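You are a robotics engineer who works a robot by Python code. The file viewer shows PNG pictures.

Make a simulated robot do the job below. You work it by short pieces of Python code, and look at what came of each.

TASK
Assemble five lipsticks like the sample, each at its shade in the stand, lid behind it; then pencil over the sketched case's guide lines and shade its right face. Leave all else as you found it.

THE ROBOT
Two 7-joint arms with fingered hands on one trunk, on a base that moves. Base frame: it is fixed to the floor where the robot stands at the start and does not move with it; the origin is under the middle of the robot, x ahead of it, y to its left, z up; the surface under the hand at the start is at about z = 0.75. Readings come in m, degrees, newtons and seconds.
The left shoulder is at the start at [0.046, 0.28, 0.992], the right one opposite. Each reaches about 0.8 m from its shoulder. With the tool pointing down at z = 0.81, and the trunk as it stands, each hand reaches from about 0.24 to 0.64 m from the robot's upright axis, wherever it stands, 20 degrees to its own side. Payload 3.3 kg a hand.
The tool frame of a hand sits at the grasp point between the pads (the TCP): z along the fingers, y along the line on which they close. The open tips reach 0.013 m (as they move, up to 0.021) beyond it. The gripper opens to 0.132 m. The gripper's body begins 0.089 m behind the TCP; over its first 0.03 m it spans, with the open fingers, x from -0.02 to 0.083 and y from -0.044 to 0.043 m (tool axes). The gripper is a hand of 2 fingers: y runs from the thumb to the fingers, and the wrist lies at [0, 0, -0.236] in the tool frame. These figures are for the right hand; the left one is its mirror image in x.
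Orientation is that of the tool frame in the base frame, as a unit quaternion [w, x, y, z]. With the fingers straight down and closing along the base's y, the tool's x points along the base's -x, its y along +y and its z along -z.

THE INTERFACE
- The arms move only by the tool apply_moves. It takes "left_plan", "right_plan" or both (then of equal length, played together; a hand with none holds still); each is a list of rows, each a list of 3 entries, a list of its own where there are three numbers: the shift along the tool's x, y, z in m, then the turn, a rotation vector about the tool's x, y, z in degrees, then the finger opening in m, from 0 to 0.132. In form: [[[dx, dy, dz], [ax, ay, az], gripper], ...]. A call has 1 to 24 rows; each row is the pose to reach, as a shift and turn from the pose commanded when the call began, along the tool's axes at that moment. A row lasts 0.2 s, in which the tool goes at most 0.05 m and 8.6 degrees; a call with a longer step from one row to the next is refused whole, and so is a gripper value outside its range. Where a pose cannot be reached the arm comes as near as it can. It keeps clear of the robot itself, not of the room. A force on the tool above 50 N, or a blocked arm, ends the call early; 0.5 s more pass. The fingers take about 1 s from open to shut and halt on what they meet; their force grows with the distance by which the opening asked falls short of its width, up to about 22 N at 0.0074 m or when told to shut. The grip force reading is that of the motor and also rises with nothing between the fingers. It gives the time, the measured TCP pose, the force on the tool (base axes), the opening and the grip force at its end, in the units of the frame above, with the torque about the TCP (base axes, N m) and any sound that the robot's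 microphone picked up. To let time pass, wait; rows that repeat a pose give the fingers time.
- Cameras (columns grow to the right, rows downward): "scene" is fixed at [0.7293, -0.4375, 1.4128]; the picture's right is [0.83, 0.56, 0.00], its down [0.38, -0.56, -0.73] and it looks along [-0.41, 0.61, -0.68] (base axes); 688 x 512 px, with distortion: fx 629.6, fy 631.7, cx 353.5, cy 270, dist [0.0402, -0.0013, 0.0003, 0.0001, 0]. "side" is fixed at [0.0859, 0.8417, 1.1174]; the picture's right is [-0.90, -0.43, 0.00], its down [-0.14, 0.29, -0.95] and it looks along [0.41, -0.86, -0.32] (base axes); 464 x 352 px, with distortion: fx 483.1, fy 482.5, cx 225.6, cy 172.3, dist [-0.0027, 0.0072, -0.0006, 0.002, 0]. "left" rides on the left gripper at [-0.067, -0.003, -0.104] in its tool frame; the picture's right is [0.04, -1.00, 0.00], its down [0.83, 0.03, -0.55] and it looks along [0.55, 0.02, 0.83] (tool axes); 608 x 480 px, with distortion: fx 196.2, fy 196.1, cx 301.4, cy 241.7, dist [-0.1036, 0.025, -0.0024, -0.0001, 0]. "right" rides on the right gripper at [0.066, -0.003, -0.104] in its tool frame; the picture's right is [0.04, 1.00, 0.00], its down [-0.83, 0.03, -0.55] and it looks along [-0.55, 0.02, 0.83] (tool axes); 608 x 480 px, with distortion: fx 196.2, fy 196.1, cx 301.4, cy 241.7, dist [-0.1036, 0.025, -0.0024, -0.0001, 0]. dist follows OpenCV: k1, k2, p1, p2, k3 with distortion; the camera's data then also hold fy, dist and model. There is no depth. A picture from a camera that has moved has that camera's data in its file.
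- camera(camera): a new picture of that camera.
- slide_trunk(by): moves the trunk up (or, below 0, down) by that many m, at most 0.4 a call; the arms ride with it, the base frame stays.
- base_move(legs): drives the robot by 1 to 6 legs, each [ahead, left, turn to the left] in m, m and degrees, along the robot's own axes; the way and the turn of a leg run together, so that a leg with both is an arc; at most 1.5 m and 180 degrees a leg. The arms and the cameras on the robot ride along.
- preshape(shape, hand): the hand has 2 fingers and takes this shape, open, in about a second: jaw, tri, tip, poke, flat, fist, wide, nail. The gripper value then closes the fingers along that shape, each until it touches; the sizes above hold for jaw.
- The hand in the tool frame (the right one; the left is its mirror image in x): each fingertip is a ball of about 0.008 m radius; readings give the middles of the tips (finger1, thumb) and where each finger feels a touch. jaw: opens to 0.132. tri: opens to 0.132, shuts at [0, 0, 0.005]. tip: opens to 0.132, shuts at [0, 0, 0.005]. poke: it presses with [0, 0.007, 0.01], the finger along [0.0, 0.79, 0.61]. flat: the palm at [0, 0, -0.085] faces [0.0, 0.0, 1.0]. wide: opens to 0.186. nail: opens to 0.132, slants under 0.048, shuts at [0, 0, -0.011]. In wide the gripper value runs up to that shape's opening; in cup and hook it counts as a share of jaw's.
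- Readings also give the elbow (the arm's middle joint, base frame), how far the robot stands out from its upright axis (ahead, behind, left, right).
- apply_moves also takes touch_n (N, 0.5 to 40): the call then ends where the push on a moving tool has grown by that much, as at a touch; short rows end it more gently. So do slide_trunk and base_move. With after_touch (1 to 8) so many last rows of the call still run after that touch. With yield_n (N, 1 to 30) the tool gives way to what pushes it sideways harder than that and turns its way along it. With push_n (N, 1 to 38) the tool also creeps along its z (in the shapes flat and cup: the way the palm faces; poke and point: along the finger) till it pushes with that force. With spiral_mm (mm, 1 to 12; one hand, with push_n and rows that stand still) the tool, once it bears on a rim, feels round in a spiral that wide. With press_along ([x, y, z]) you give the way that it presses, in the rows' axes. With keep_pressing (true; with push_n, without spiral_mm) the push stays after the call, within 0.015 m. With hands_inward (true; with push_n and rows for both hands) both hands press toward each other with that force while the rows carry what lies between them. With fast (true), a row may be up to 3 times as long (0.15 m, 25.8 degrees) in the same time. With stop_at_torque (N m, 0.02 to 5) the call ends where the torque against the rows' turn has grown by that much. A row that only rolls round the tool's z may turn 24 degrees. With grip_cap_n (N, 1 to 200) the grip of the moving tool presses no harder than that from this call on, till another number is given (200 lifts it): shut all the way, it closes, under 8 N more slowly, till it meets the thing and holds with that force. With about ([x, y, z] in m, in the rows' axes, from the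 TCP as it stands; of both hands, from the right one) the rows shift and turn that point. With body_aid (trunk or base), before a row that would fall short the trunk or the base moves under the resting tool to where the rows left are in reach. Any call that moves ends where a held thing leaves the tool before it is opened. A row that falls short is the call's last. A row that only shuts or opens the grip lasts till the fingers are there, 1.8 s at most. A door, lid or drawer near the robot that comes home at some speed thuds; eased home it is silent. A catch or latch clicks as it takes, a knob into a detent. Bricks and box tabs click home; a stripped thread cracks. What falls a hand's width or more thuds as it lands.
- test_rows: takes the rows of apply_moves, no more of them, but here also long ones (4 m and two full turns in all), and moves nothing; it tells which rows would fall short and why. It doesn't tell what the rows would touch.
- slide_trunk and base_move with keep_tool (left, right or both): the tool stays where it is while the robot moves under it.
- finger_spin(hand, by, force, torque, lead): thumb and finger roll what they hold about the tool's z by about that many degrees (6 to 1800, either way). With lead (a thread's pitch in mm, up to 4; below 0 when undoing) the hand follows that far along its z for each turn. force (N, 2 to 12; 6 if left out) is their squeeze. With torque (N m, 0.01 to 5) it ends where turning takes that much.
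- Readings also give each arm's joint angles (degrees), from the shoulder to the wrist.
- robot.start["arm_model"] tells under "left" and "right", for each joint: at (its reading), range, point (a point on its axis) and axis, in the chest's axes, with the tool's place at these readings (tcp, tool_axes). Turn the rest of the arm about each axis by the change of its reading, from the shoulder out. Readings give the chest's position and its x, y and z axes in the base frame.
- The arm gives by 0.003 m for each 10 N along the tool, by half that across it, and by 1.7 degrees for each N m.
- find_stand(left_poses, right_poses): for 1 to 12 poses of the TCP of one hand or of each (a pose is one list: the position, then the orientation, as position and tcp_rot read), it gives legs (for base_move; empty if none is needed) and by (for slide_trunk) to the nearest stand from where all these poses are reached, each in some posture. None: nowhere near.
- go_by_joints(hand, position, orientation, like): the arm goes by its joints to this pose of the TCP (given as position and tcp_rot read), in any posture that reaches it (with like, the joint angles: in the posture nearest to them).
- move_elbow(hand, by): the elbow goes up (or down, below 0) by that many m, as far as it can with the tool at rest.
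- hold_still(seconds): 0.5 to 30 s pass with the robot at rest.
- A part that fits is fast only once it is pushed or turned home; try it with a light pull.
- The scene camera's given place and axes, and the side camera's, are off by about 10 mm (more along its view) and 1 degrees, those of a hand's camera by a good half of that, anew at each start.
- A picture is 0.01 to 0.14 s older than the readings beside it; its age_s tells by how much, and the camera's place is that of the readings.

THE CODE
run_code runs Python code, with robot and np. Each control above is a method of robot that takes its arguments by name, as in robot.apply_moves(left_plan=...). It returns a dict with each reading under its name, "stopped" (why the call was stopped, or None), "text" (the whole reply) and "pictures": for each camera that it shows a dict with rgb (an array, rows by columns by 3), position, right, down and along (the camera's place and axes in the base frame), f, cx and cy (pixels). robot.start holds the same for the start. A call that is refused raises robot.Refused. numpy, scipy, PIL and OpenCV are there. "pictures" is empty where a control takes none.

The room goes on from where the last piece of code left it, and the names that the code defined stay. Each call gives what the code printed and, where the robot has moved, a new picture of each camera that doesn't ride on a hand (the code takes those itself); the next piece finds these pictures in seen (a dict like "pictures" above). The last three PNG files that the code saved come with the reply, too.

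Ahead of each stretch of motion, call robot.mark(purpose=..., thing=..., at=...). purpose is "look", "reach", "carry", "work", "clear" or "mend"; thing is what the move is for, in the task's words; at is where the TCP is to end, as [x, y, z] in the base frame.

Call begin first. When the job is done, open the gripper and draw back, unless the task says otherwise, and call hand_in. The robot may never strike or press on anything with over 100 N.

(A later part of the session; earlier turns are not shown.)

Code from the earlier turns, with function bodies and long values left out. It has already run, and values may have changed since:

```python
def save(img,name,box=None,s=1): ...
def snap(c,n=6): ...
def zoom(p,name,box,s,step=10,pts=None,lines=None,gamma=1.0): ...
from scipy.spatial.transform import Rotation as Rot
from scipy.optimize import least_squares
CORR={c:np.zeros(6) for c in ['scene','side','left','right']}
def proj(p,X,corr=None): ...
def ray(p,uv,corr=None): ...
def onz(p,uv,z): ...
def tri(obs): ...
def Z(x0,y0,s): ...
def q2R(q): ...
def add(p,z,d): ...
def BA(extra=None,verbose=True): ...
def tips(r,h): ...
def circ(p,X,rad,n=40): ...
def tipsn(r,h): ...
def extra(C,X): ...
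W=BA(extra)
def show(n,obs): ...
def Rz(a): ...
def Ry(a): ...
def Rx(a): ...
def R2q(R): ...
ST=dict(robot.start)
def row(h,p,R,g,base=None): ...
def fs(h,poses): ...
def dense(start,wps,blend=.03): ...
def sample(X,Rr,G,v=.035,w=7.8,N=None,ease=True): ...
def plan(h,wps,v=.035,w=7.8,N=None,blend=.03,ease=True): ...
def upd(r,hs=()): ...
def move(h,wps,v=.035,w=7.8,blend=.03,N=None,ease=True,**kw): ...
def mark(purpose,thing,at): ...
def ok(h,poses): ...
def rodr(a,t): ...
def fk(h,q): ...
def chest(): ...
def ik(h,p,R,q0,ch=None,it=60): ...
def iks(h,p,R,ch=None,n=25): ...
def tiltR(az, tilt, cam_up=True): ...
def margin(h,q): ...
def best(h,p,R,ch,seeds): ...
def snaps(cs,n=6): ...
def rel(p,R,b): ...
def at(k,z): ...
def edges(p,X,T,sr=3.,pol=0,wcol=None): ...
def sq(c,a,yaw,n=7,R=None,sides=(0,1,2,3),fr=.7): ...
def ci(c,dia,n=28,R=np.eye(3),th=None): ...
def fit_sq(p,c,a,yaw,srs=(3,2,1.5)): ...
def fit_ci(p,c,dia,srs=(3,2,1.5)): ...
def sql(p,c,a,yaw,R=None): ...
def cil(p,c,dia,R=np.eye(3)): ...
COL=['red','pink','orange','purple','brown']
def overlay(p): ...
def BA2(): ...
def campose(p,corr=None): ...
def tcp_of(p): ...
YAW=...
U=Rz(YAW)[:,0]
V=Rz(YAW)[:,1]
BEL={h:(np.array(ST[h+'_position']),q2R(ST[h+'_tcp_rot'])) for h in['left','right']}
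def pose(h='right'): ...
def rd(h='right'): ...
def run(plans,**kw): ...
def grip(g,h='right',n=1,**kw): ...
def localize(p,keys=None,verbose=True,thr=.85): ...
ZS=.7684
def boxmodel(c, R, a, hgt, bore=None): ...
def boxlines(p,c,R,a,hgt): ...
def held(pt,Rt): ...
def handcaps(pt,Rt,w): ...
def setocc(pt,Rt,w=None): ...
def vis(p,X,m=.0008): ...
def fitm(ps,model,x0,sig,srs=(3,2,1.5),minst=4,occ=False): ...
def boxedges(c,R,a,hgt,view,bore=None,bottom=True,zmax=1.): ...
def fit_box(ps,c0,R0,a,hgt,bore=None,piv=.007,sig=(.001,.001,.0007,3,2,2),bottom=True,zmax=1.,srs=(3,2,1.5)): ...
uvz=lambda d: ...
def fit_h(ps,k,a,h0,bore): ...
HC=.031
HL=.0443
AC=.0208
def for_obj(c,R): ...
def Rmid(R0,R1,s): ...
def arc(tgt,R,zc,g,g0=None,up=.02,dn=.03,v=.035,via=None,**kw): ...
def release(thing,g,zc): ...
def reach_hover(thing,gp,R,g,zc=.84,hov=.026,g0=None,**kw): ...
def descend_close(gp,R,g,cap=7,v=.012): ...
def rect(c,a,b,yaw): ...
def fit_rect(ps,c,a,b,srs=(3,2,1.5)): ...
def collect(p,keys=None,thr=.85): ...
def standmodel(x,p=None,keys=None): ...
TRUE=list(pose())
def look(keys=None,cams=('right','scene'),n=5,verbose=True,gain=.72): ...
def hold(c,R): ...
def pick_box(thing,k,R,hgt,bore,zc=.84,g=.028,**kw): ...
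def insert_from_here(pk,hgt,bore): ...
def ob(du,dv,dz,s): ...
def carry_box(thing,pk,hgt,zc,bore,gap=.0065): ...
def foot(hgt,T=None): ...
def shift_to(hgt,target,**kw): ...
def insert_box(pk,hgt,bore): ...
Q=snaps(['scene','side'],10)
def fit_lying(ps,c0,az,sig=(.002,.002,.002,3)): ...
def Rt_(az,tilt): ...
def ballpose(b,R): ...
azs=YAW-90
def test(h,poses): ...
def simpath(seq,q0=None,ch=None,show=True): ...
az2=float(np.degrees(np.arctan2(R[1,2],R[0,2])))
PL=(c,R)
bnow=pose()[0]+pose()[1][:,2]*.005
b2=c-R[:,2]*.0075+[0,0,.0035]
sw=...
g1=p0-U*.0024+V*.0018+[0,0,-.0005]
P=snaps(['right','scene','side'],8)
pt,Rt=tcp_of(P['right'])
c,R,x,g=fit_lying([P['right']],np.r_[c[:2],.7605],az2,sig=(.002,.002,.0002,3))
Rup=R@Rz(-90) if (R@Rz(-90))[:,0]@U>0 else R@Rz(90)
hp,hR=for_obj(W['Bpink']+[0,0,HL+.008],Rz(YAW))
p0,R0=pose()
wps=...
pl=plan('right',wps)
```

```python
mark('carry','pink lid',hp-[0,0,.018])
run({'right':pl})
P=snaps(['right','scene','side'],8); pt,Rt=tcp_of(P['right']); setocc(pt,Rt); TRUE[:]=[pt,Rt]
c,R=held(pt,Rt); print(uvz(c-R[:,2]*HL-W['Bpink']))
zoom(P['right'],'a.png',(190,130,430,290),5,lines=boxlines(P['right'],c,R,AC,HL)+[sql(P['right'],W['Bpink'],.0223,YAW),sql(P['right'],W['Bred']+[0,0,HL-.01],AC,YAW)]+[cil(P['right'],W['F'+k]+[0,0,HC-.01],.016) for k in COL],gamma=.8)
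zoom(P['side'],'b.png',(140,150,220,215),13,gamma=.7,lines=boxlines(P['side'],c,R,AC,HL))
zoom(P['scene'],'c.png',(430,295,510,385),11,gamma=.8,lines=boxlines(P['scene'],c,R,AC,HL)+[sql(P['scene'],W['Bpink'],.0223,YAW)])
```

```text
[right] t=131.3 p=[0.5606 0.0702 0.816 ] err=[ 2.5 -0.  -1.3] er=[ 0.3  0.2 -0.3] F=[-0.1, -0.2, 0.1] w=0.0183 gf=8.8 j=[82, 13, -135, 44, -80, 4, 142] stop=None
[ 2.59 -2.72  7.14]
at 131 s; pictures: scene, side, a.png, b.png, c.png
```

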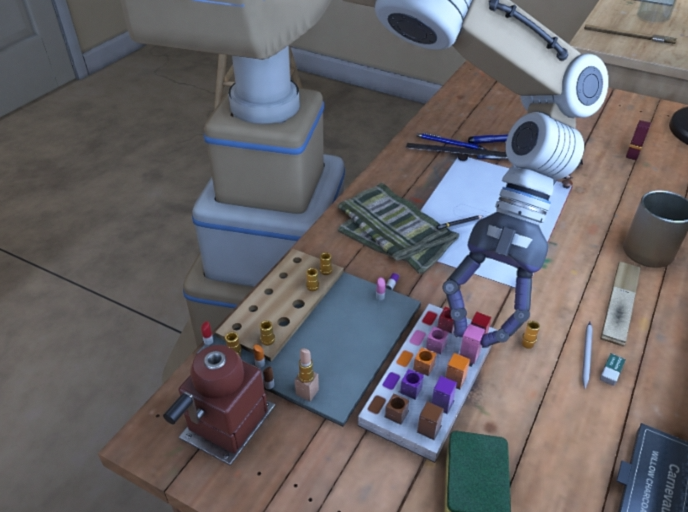

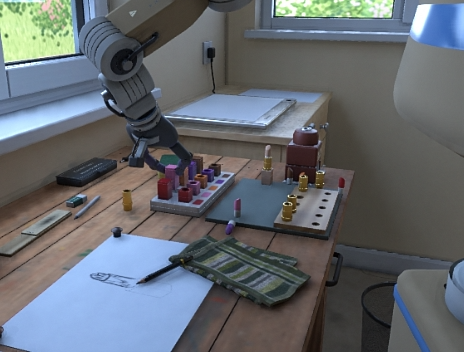

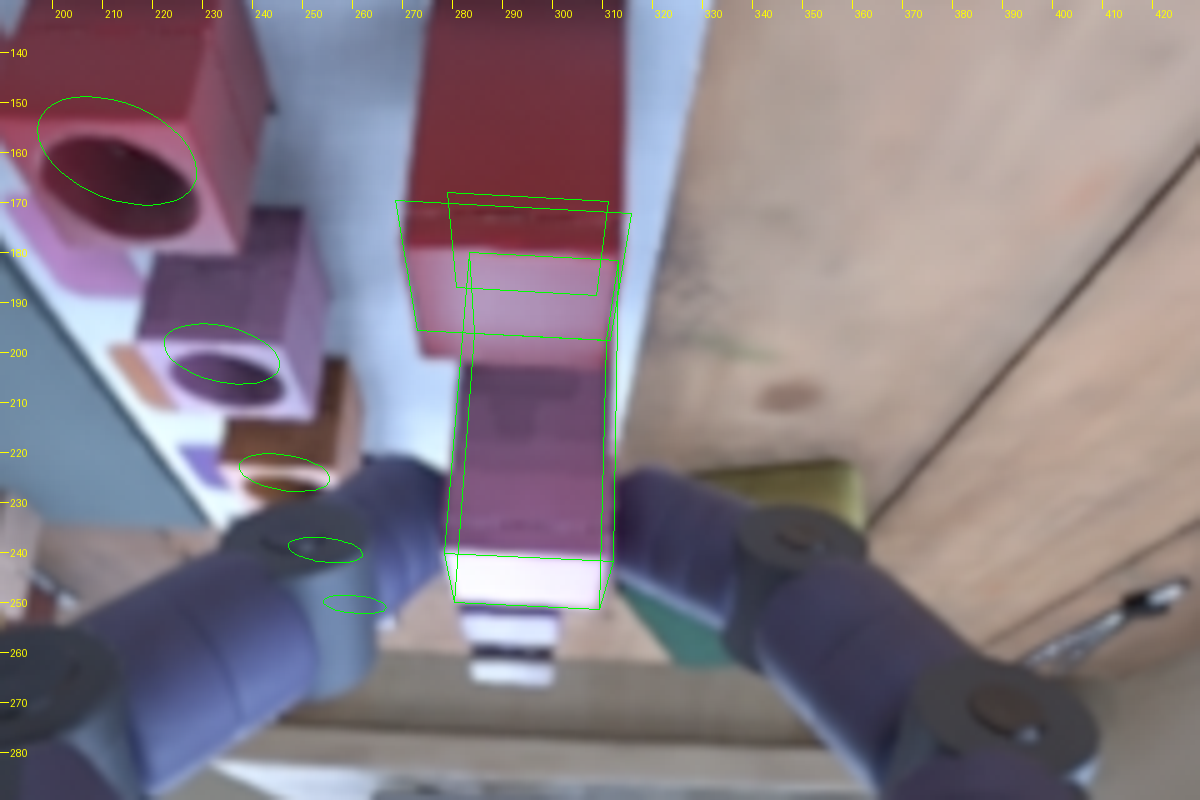

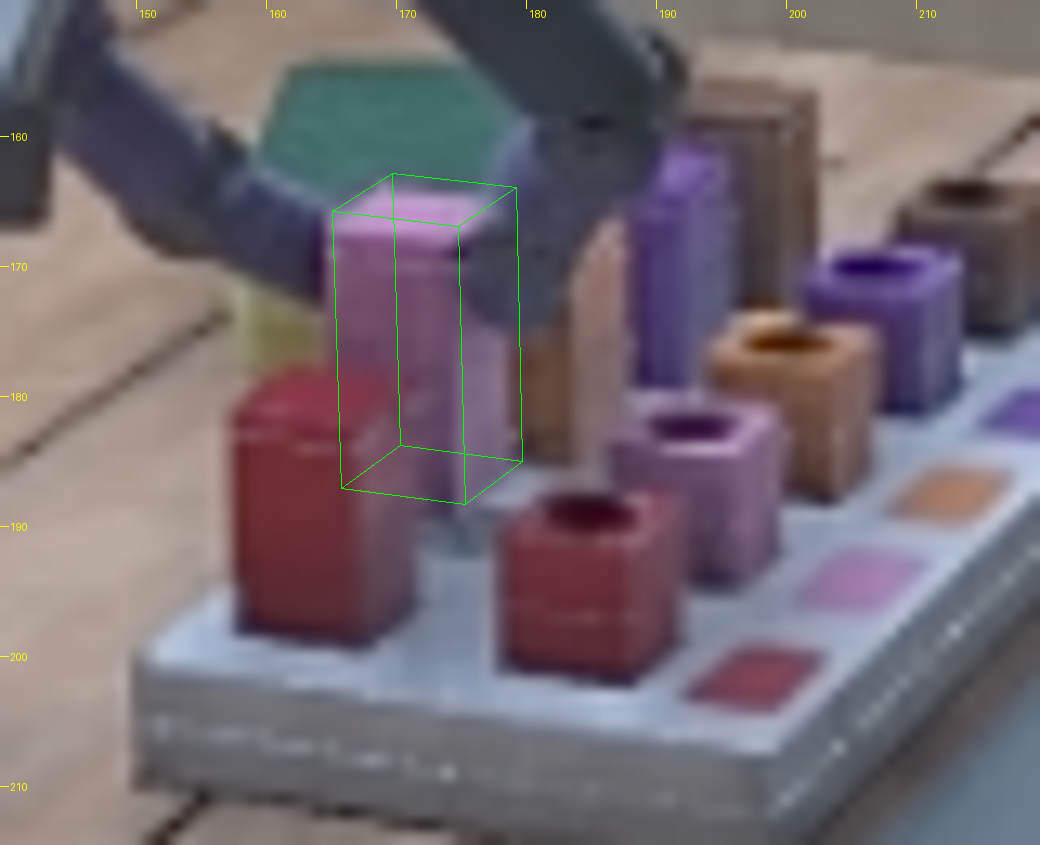

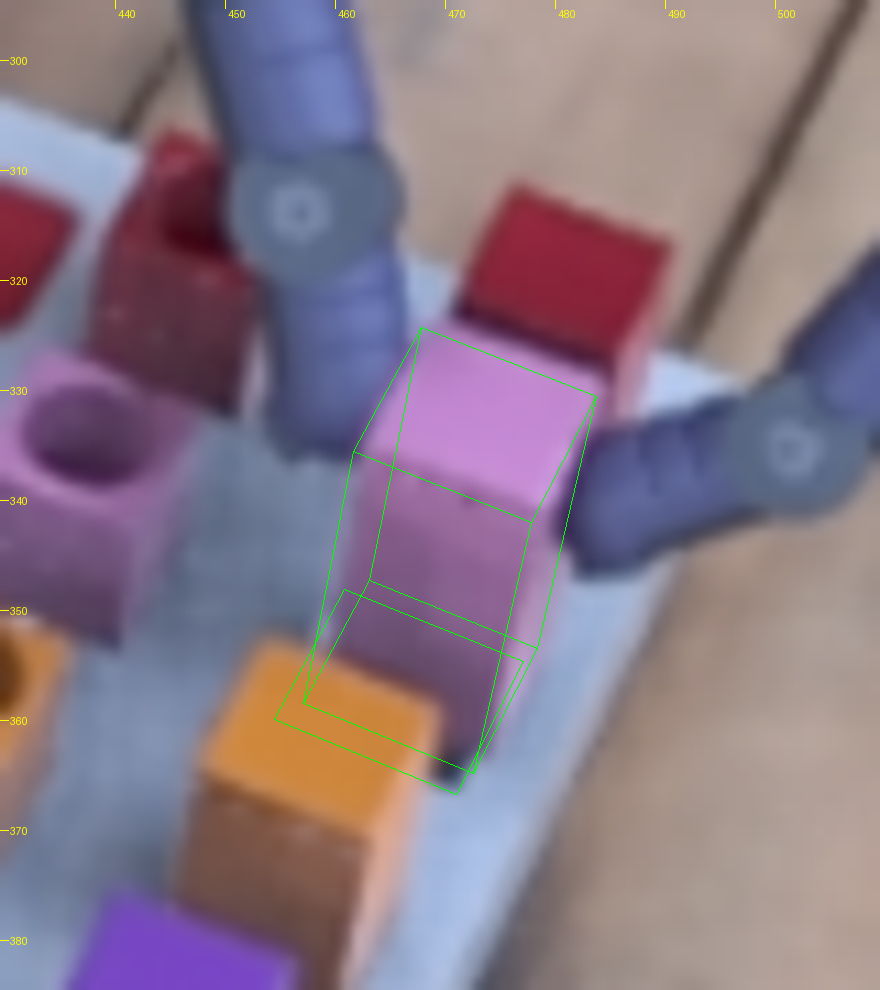

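```python
ZC=ZS-.010+HC; ZL=ZS-.010+HL
def sc_bore(p,col):
    c,a,g=fit_ci(p,at('F'+col,ZC),.016,(2,1.5)); return c,a,g
for col in COL:
    for p in [Q['scene'],P['scene']]:
        c,a,g=sc_bore(p,col); print(col,uvz(c-W['F'+col])[:2],round(a*1000,1),round(g,2),end=' | ')
    print()
for col in['red','orange','purple','brown']:
    c,a,y,g=fit_sq(P['scene'],at('B'+col,ZL),AC,YAW,(2,1.5)); print(col,uvz(c-W['B'+col])[:2],a,y,g); W['L'+col]=c
for col in COL: W['C'+col]=sc_bore(Q['scene'],col)[0]
p=P['right']; z=Z(190,130,5)
obs={'Cred':z(120,187),'Cpink':z(227,380),'Lred':z(517,307)}
X=np.array([W[k] for k in obs]); uv=np.array(list(obs.values()))
s=least_squares(lambda y:np.r_[((proj(p,X,CORR['right']+y)-uv)/.4).ravel(),y[:3]/.003,y[3:]/np.radians(.3)],np.zeros(6),x_scale=.001); p['dc']=s.x
print(s.x[:3]*1000,np.degrees(s.x[3:]),s.fun[:6]*.4,tcp_of(p)[0],rd()[0])
pt,Rt=tcp_of(p); setocc(pt,Rt); TRUE[:]=[pt,Rt]; c,R=held(pt,Rt); print(uvz(c-R[:,2]*HL-W['Bpink']))
for ps in[[P['scene']],[P['scene'],P['side']],[P['right'],P['scene']],[P['right'],P['scene'],P['side']]]:
    c2,R2,x,g=fit_box(ps,c,R,AC,HL,None,bottom=False,zmax=.65,srs=(2,1.2),sig=(.0015,.0015,.001,.7,1,1)); print(uvz(c2-R2[:,2]*HL-W['Bpink']),uvz(c2-W['Bpink']),np.degrees(Rot.from_matrix(Rz(-YAW)@R2).as_rotvec()).round(1),round(g,2))
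zoom(p,'a.png',(190,130,430,290),5,lines=boxlines(p,c2,R2,AC,HL)+[sql(p,W['Lred'],AC,YAW)]+[cil(p,W['C'+k],.016) for k in COL],gamma=.8)
zoom(P['side'],'b.png',(140,150,220,215),13,gamma=.7,lines=boxlines(P['side'],c2,R2,AC,HL)+[sql(P['side'],W['Lred'],AC,YAW)])
zoom(P['scene'],'c.png',(430,295,510,385),11,gamma=.8,lines=boxlines(P['scene'],c2,R2,AC,HL)+[sql(P['scene'],W['Bpink'],.0223,YAW)])
```

```text
red [0.96 1.28] 17.1 0.61 | red [-0.34  0.33] 14.9 0.57 | 
pink [0.29 0.41] 15.7 0.96 | pink [0.38 0.37] 15.8 0.93 | 
orange [0.39 0.57] 16.2 1.0 | orange [0.37 0.5 ] 16.1 1.0 | 
purple [0.58 1.36] 15.9 1.0 | purple [0.53 1.35] 15.9 1.0 | 
brown [0.08 0.36] 16.3 0.89 | brown [0.15 0.37] 16.2 0.86 | 
red [ 0.24 -0.13] 0.02053994494483886 6.513458506502521 0.75
orange [0.28 1.14] 0.020505790066109232 6.003969829968016 0.8571428571428571
purple [-0.61  0.89] 0.020777918325573144 5.8568397975619355 0.8928571428571429
brown [-0.41 -0.24] 0.020822890915617603 5.295724614480118 0.9642857142857143
[ 0.2023 -2.9989 -0.3943] [ 0.0373 -0.2766  0.7321] [ 0.4718 -0.9133 -0.2752  0.1693 -0.266   0.7208] [0.5605 0.0688 0.8136] [0.5606 0.0702 0.816 ]
[ 2.44 -1.3   4.33]
[3.09 1.99 4.51] [ 2.88  1.49 48.81] [ 0.6 -0.3 -0.5] 0.94
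[ 3.55 -1.04  5.06] [ 3.28 -1.35 49.35] [ 0.4 -0.3  0.3] 0.96
[2.99 0.34 4.76] [ 1.93  0.66 49.04] [-0.4 -1.4  2.1] 0.93
[2.92 1.18 5.01] [ 1.96  1.31 49.29] [-0.2 -1.2  1.8] 0.91
at 131 s; pictures: a.png, b.png, c.png
```

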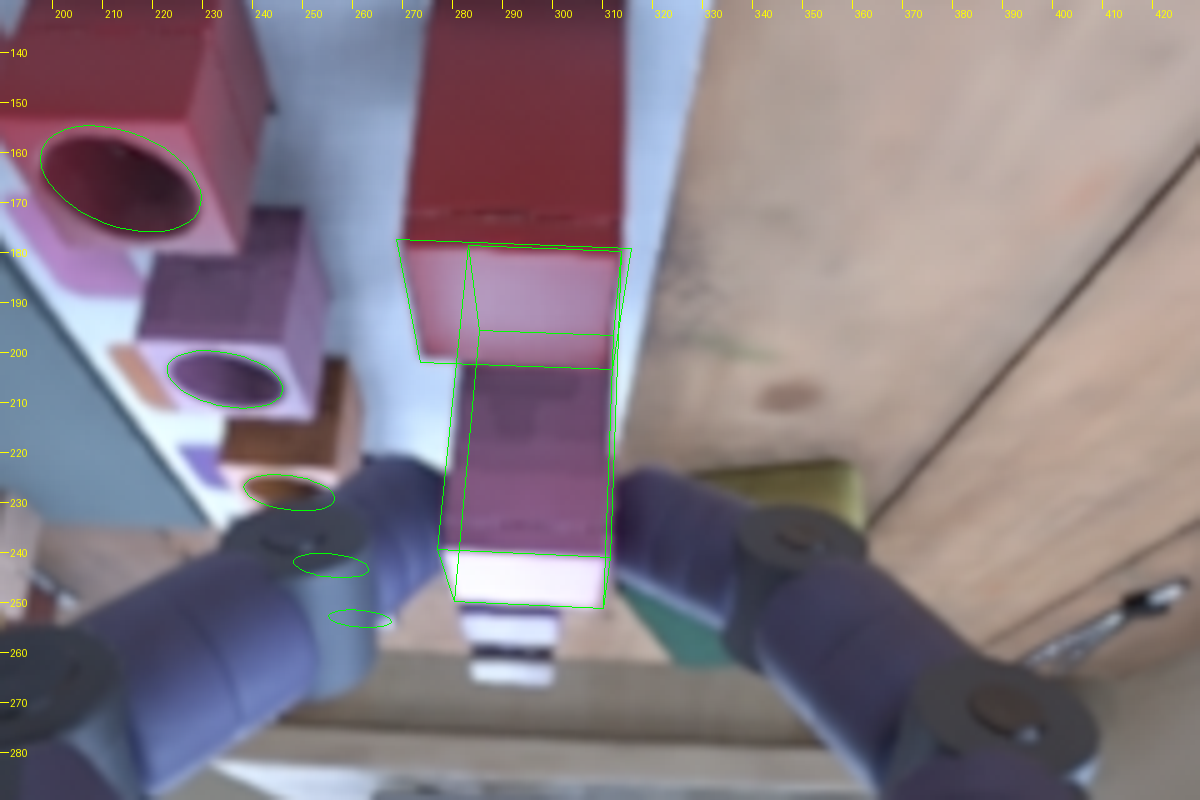

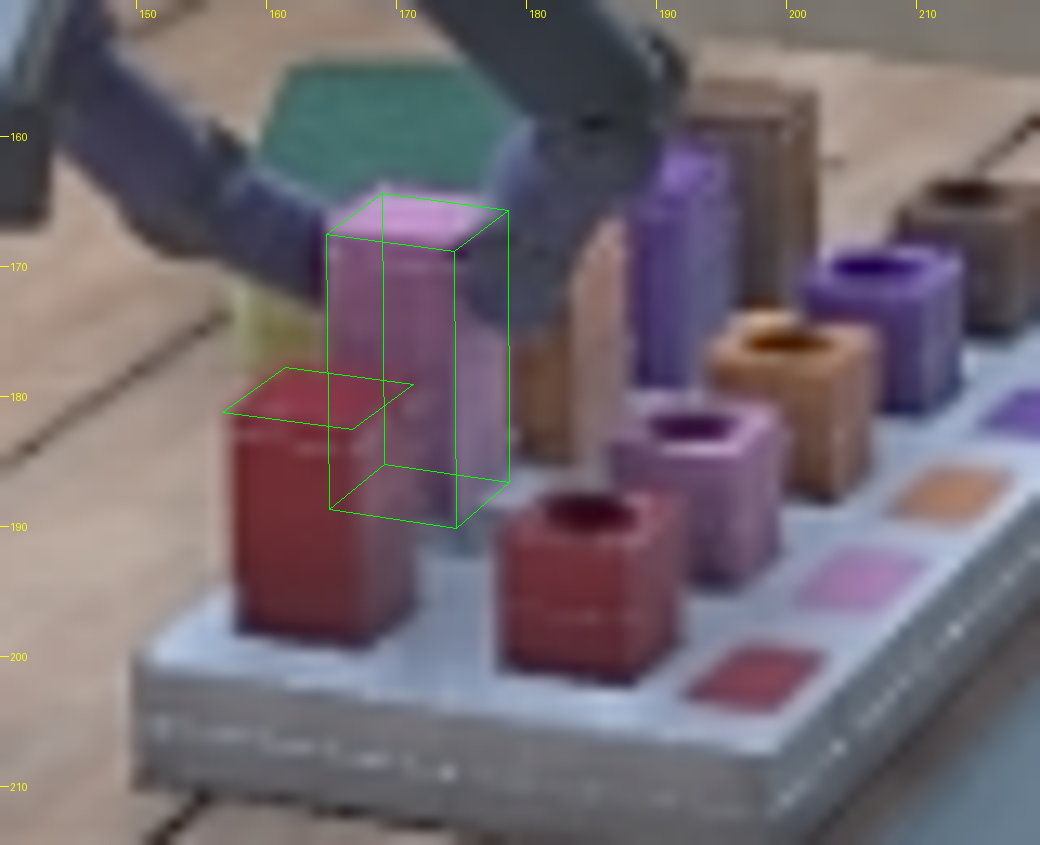

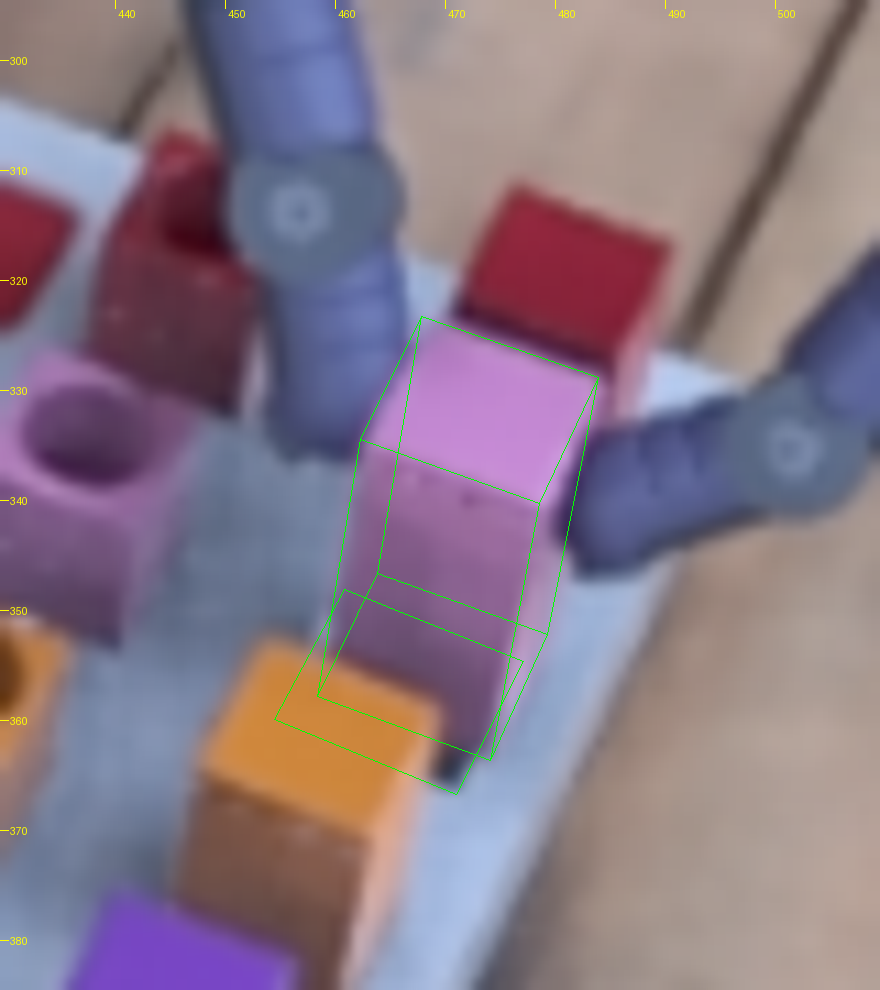

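```python
p0,R0=pose(); move('right',[(p0-U*.0027-V*.0003-[0,0,.003],R0,0)],N=1)
P=snaps(['right','scene','side'],10); p=P['right']
def loc2(p,dc0,keys):
    p['dc']=dc0.copy()
    def model(x,pp):
        X=[];T=[]
        for k in keys:
            a,b=ci(W[k],.016) if k[0]=='C' else sq(W[k],AC,YAW); X+=list(a);T+=list(b)
        return np.array(X),np.array(T)
    X,T=model(0,0)
    for sr in(4,2,1.5):
        q,n,st=edges(p,X,T,sr); w=np.clip((st-4)/10,0,1)*vis(p,X)
        s=least_squares(lambda y:np.r_[((proj(p,X,CORR['right']+y)-q)*n).sum(1)*w/.5,y[:3]/.003,y[3:]/np.radians(.15)],p['dc'],loss='cauchy',x_scale=.001); p['dc']=s.x
    print('loc2',s.x[:3]*1000,np.degrees(s.x[3:]),tcp_of(p)[0])
W['Cred']=at('Fred',ZC)+U*.0002+V*.0003
setocc(*rd()); loc2(p,np.array([0,-.0025,0,0,0,0.]),['Cred','Cpink','Corange','Lred'])
pt,Rt=tcp_of(p); setocc(pt,Rt); TRUE[:]=[pt,Rt]; c,R=held(pt,Rt); print(uvz(c-R[:,2]*HL-W['Bpink']))
c=c+V*.001
for ps in[[P['scene']],[P['scene'],P['side']],[P['right'],P['scene']],[P['right'],P['scene'],P['side']]]:
    c2,R2,x,g=fit_box(ps,c,R,AC,HL,None,bottom=False,zmax=.65,srs=(2,1.2),sig=(.0015,.0015,.001,.7,1,1)); print(uvz(c2-R2[:,2]*HL-W['Bpink']),uvz(c2-W['Bpink']),np.degrees(Rot.from_matrix(Rz(-YAW)@R2).as_rotvec()).round(1),round(g,2))
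zoom(p,'a.png',(190,130,360,270),6,lines=boxlines(p,c2,R2,AC,HL)+[sql(p,W['Lred'],AC,YAW)]+[cil(p,W['C'+k],.016) for k in COL],gamma=.8)
zoom(P['side'],'b.png',(155,160,195,205),20,gamma=.7,lines=[sql(P['side'],W['Bpink'],.0223,YAW)])
zoom(P['scene'],'c.png',(445,320,495,375),18,gamma=.8,lines=[sql(P['scene'],W['Bpink'],.0223,YAW)])
```

```text
[right] t=132.6 p=[0.5572 0.068  0.8133] err=[ 1.7 -1.6 -1. ] er=[ 0.4  0.2 -0.2] F=[-0.7, -0.1, -0.1] w=0.0162 gf=8.9 j=[82, 14, -135, 46, -80, 3, 144] stop=None
loc2 [ 0.2267 -2.1485  2.3338] [-0.1397 -0.4231  0.0449] [0.5566 0.067  0.8105]
[-1.93 -2.81  1.24]
[-2.07  0.73  1.53] [-0.03  0.29 45.78] [ 0.6  2.6 -0.4] 0.97
[-1.25 -1.    3.04] [-0.22 -1.16 47.33] [ 0.2  1.3 -0.5] 0.95
[-1.67 -0.96  1.61] [-0.78 -0.31 45.89] [-0.8  1.2  0.2] 0.91
[-1.7  -0.77  1.69] [-0.77 -0.15 45.97] [-0.8  1.2  0.2] 0.81
at 133 s; pictures: scene, side, a.png, b.png, c.png
```

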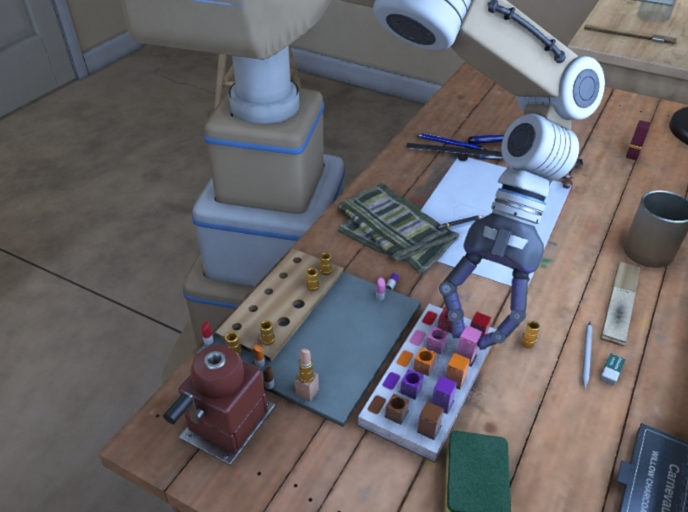

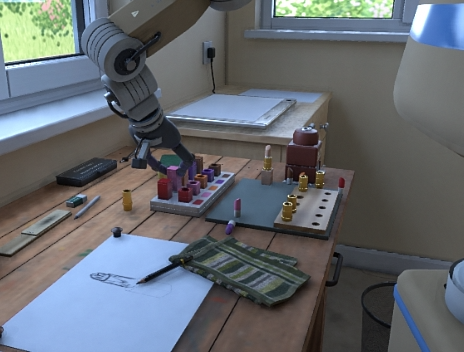

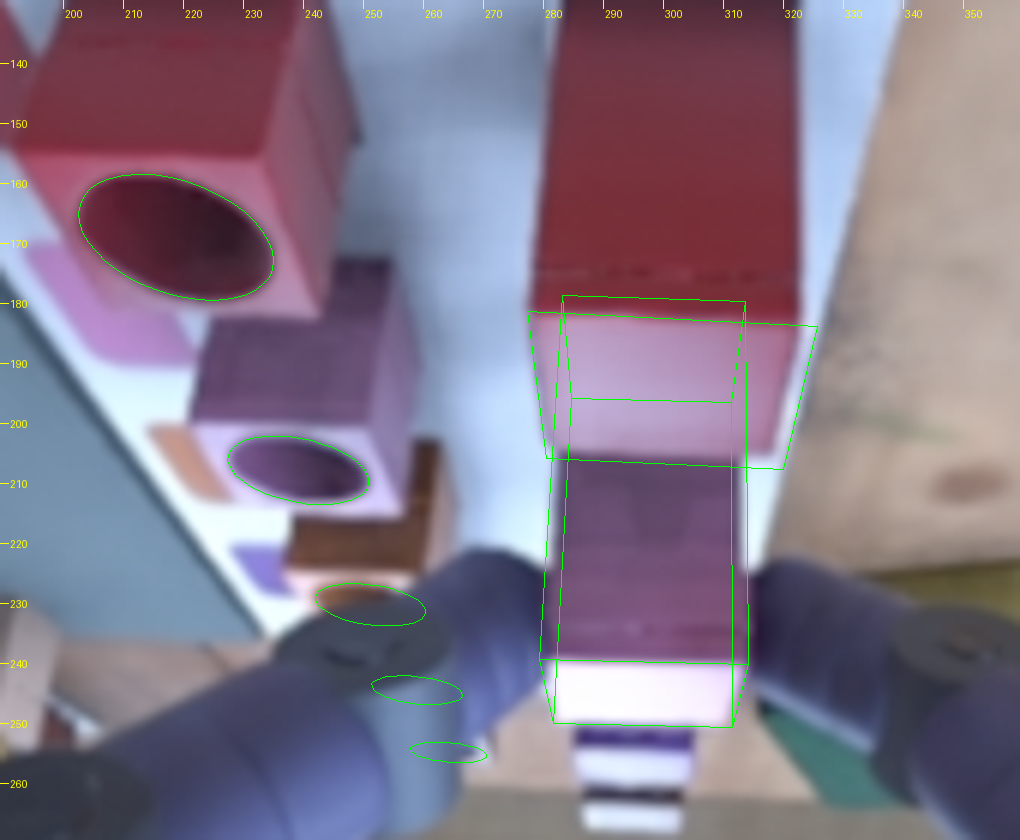

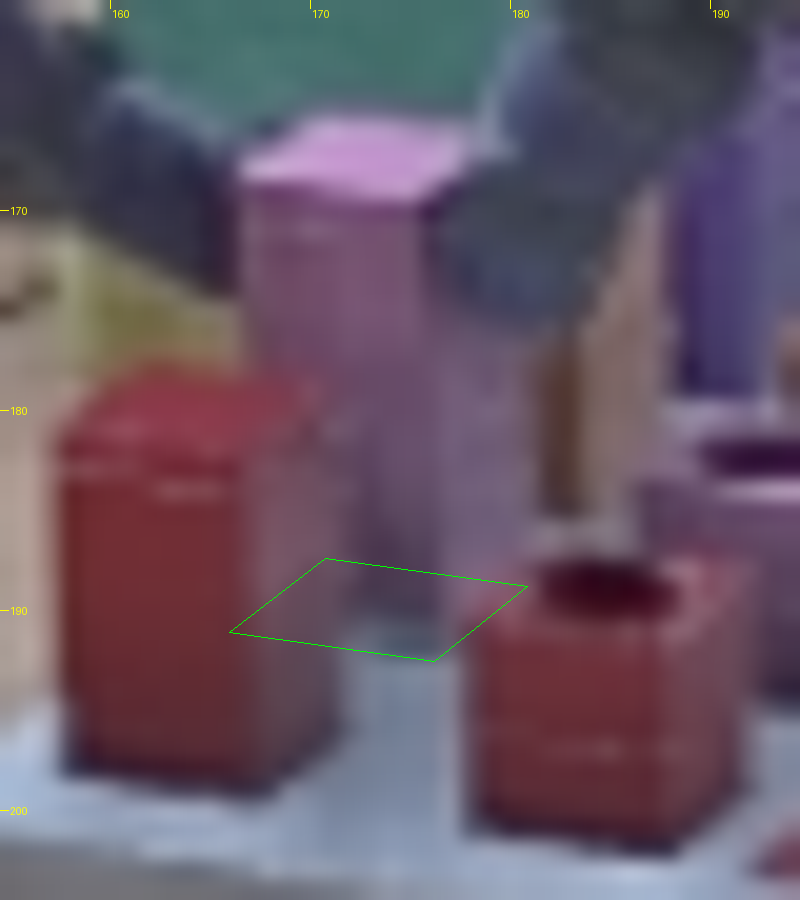

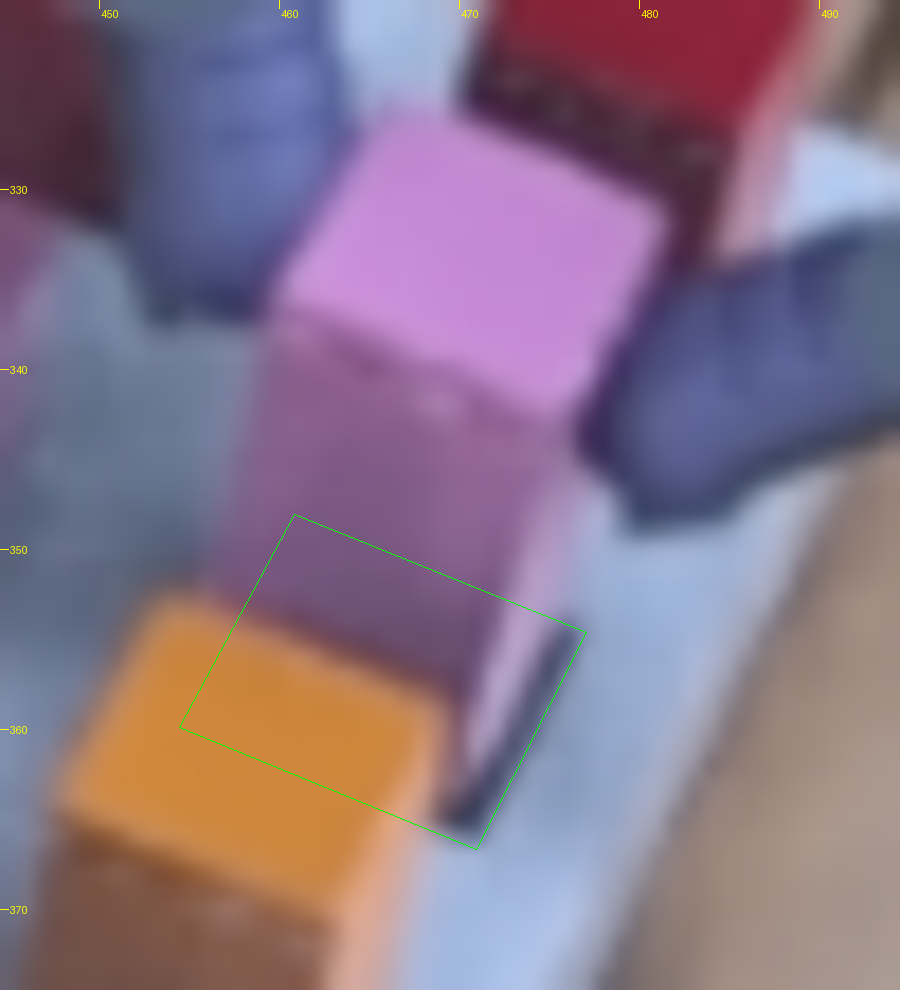

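```python
BEL['right']=(TRUE[0].copy(),TRUE[1].copy())
R=Rz(YAW)@Rx(-.3)@Ry(1.5); c=W['Bpink']-.0015*U-.0008*V+[0,0,.0023]+R[:,2]*HL; hold(c,R)
def ob(du,dv,dz,rx,ry,pk='Bpink'):
    Rr=Rz(YAW)@Rx(rx)@Ry(ry); q=for_obj(W[pk]+du*U+dv*V+[0,0,dz]+Rr[:,2]*HL,Rr); return (q[0],q[1],0)
pl=[ob(-.0013,-.0008,.0026,-2,3),ob(-.0011,-.0008,.002,-3.5,4.5)]+[ob(-.0011,-.0008,z,-3.5,4.5) for z in(.0005,-.001,-.0025,-.004)]
r=run({'right':pl},touch_n=2)
P=snaps(['right','scene','side'],10); p=P['right']
setocc(*rd()); loc2(p,np.array([0,-.0022,.001,0,0,0.]),['Cred','Cpink','Corange','Lred'])
pt,Rt=tcp_of(p); setocc(pt,Rt); TRUE[:]=[pt,Rt]; c,R=held(pt,Rt); print(uvz(c-R[:,2]*HL-W['Bpink']))
for ps in[[P['scene'],P['side']],[P['right'],P['scene']]]:
    c2,R2,x,g=fit_box(ps,c,R,AC,HL,None,bottom=False,zmax=.65,srs=(2,1.2),sig=(.0015,.0015,.001,.7,1,1)); print(uvz(c2-R2[:,2]*HL-W['Bpink']),uvz(c2-W['Bpink']),np.degrees(Rot.from_matrix(Rz(-YAW)@R2).as_rotvec()).round(1),round(g,2))
zoom(P['side'],'b.png',(155,160,195,205),20,gamma=.7,lines=[sql(P['side'],W['Bpink'],.0223,YAW)])
zoom(P['scene'],'c.png',(445,320,495,375),18,gamma=.8,lines=[sql(P['scene'],W['Bpink'],.0223,YAW)])
```

```text
>> right hand out of reach, approached as far as the arm can: row 4 (row 4: joint 3 at its end (1 is at the shoulder); short by 0.003 m and 0.0 degrees)
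[right] t=134.4 p=[0.5564 0.0718 0.8113] err=[-2.5  2.3  7.4] er=[ 0.1 -0.3  0.4] F=[0.5, -0.2, -0.8] w=0.0162 gf=9.5 j=[76, 5, -143, 27, -82, 13, 135] stop=None
loc2 [-0.5343 -2.4141  0.7382] [-0.2087 -0.2362  0.5564] [0.5561 0.0703 0.8089]
[-3.1   0.22  0.99]
[-3.34 -0.2   1.32] [-0.1   2.43 45.42] [-3.4  4.2  0.2] 0.96
[-3.18  0.64  0.33] [-0.4   3.34 44.46] [-3.5  3.6 -0.5] 0.96
at 134 s; pictures: scene, side, b.png, c.png
```

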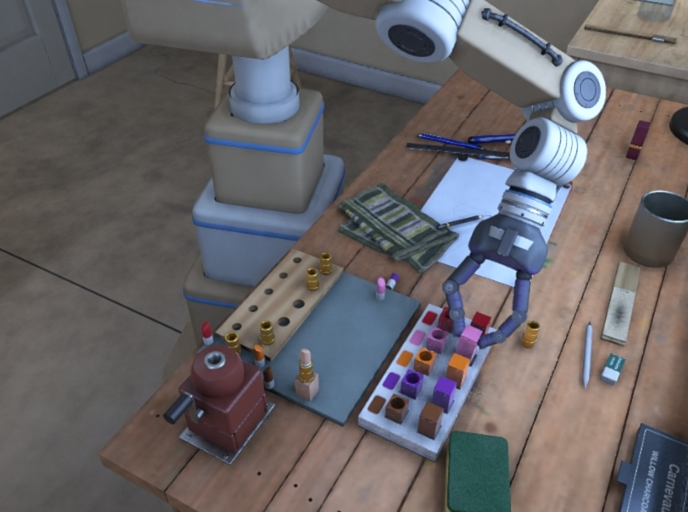

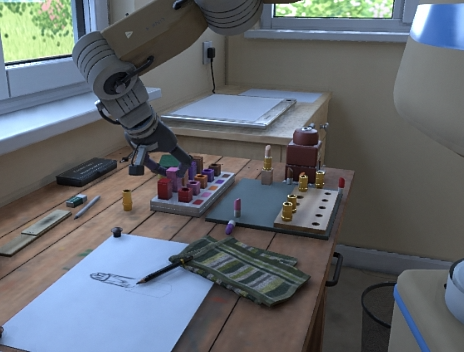

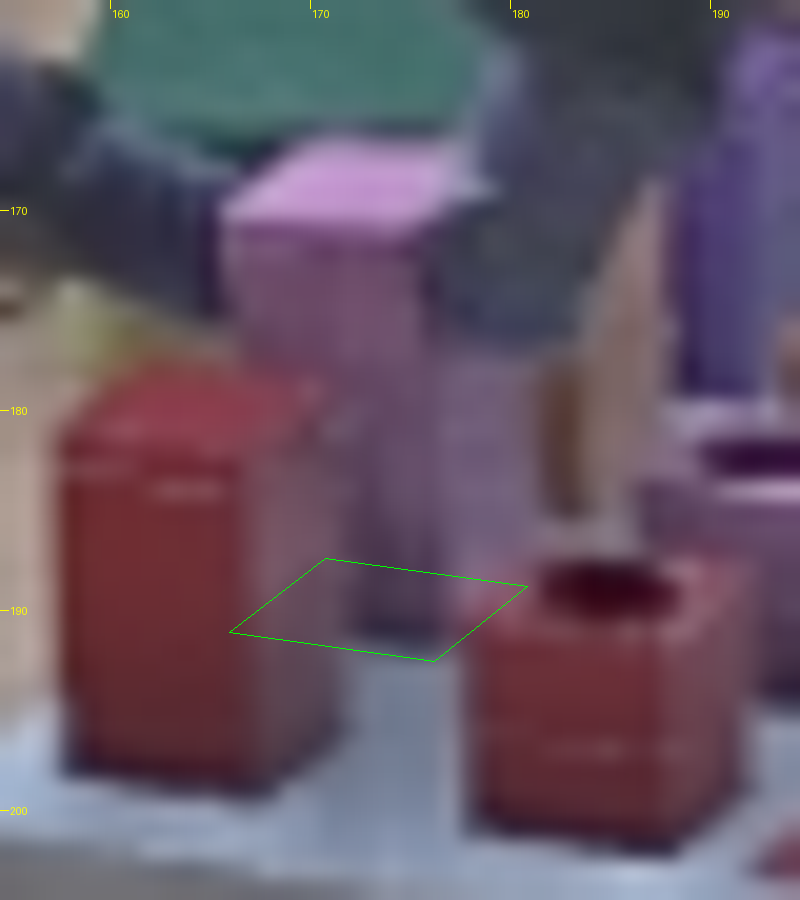

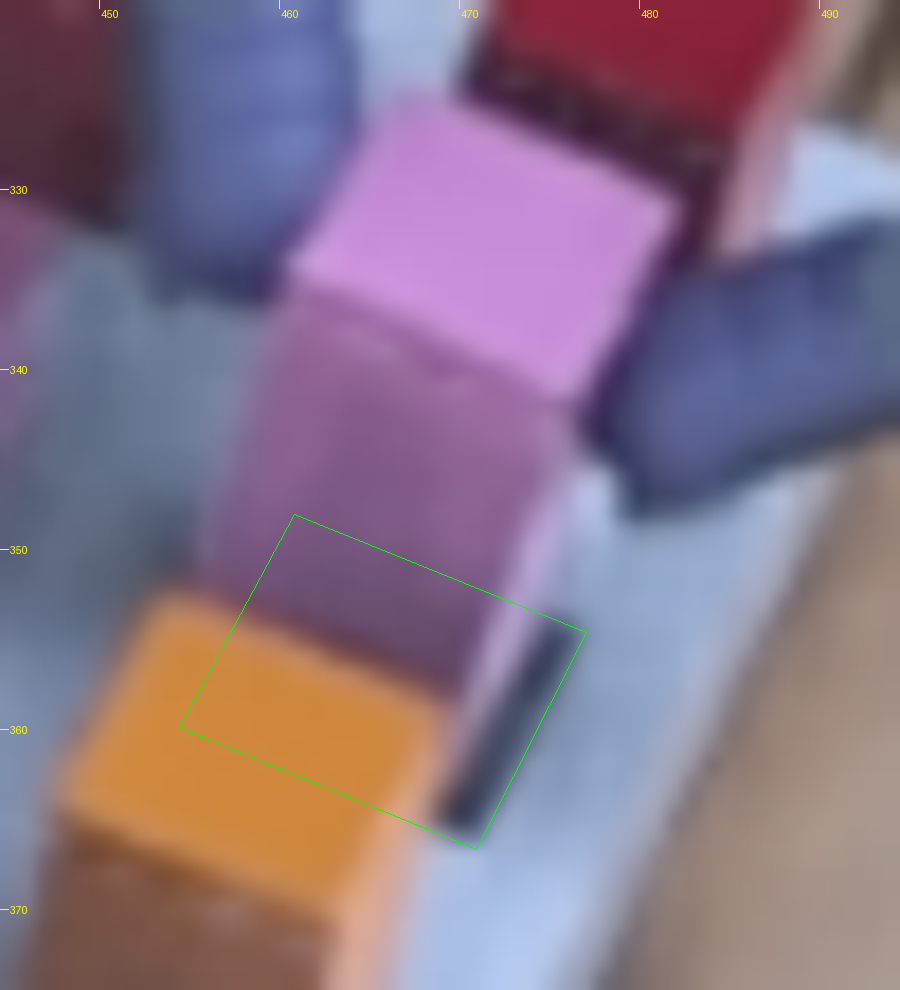

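```python
BEL['right']=(TRUE[0].copy(),TRUE[1].copy())
R=Rz(YAW)@Rx(-3.4)@Ry(3.9); c=W['Bpink']-.0032*U+.0002*V+[0,0,.0009]+R[:,2]*HL; hold(c,R)
pl=[ob(-.001,.0002,.0006,-2.4,3.3),ob(.0006,.0003,-.0003,-1.6,2.6),ob(.0008,.0003,-.002,-.8,1.8),ob(.0004,.0002,-.0045,0,.8),ob(0,0,-.007,.5,0),ob(0,0,-.0095,.5,0),ob(0,0,-.0125,.5,0)]
print(test('right',[q[:2] for q in pl])); print(ST['chest position'])
```

```text
every row is in reach
[0.0016, 0.3361, 1.2331]
at 134 s; pictures: scene, side
```

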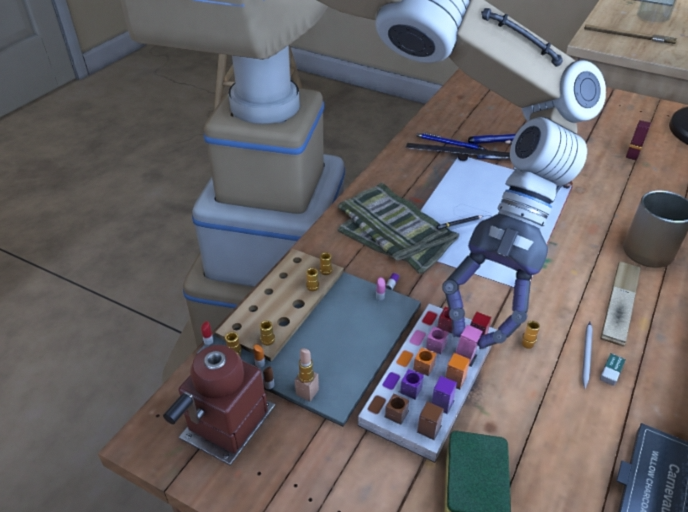

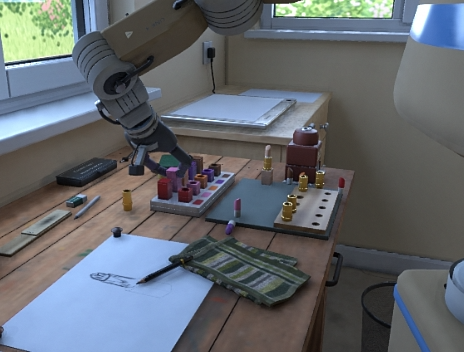

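```python
r=run({'right':pl},touch_n=3.5)
def pinkcheck():
    global P
    P=snaps(['right','scene','side'],10); p=P['right']
    setocc(*rd()); loc2(p,np.array([0,-.0022,.001,0,0,0.]),['Cred','Cpink','Corange','Lred'])
    pt,Rt=tcp_of(p); setocc(pt,Rt); TRUE[:]=[pt,Rt]; c,R=held(pt,Rt); print(uvz(c-R[:,2]*HL-W['Bpink']))
    for ps in[[P['scene'],P['side']],[P['right'],P['scene']]]:
        c2,R2,x,g=fit_box(ps,c,R,AC,HL,None,bottom=False,zmax=.65,srs=(2,1.2),sig=(.0015,.0015,.001,.7,1,1)); print(uvz(c2-R2[:,2]*HL-W['Bpink']),uvz(c2-W['Bpink']),np.degrees(Rot.from_matrix(Rz(-YAW)@R2).as_rotvec()).round(1),round(g,2))
    zoom(P['side'],'b.png',(155,160,195,205),20,gamma=.7,lines=[sql(P['side'],W['Bpink'],.0223,YAW)])
    zoom(P['scene'],'c.png',(445,320,495,375),18,gamma=.8,lines=[sql(P['scene'],W['Bpink'],.0223,YAW)])
pinkcheck()
```

```text
[right] t=135.9 p=[0.5572 0.0693 0.8107] err=[ 0.3  1.9 14.8] er=[-0.7  1.3  0.5] F=[0.6, 0.0, 2.1] w=0.0168 gf=9.3 j=[81, 14, -133, 44, -81, 1, 143] stop=stopped in row 5 (right hand): the force on the tool changed by as much as was asked; the commanded pose now lies on the row's line, as far along as the tool got
loc2 [ 1.5313 -2.4142  2.1196] [-0.1751 -0.4823  0.1801] [0.5574 0.0675 0.8074]
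[-0.53 -0.46 -0.95]
[-0.69 -1.49 -0.1 ] [ 0.65 -0.5  44.17] [-1.3  1.7  0.5] 0.94
[-0.27 -3.48 -0.59] [ 0.71  0.21 43.54] [-4.8  1.3 -0.2] 0.93
at 136 s; pictures: scene, side, b.png, c.png
```

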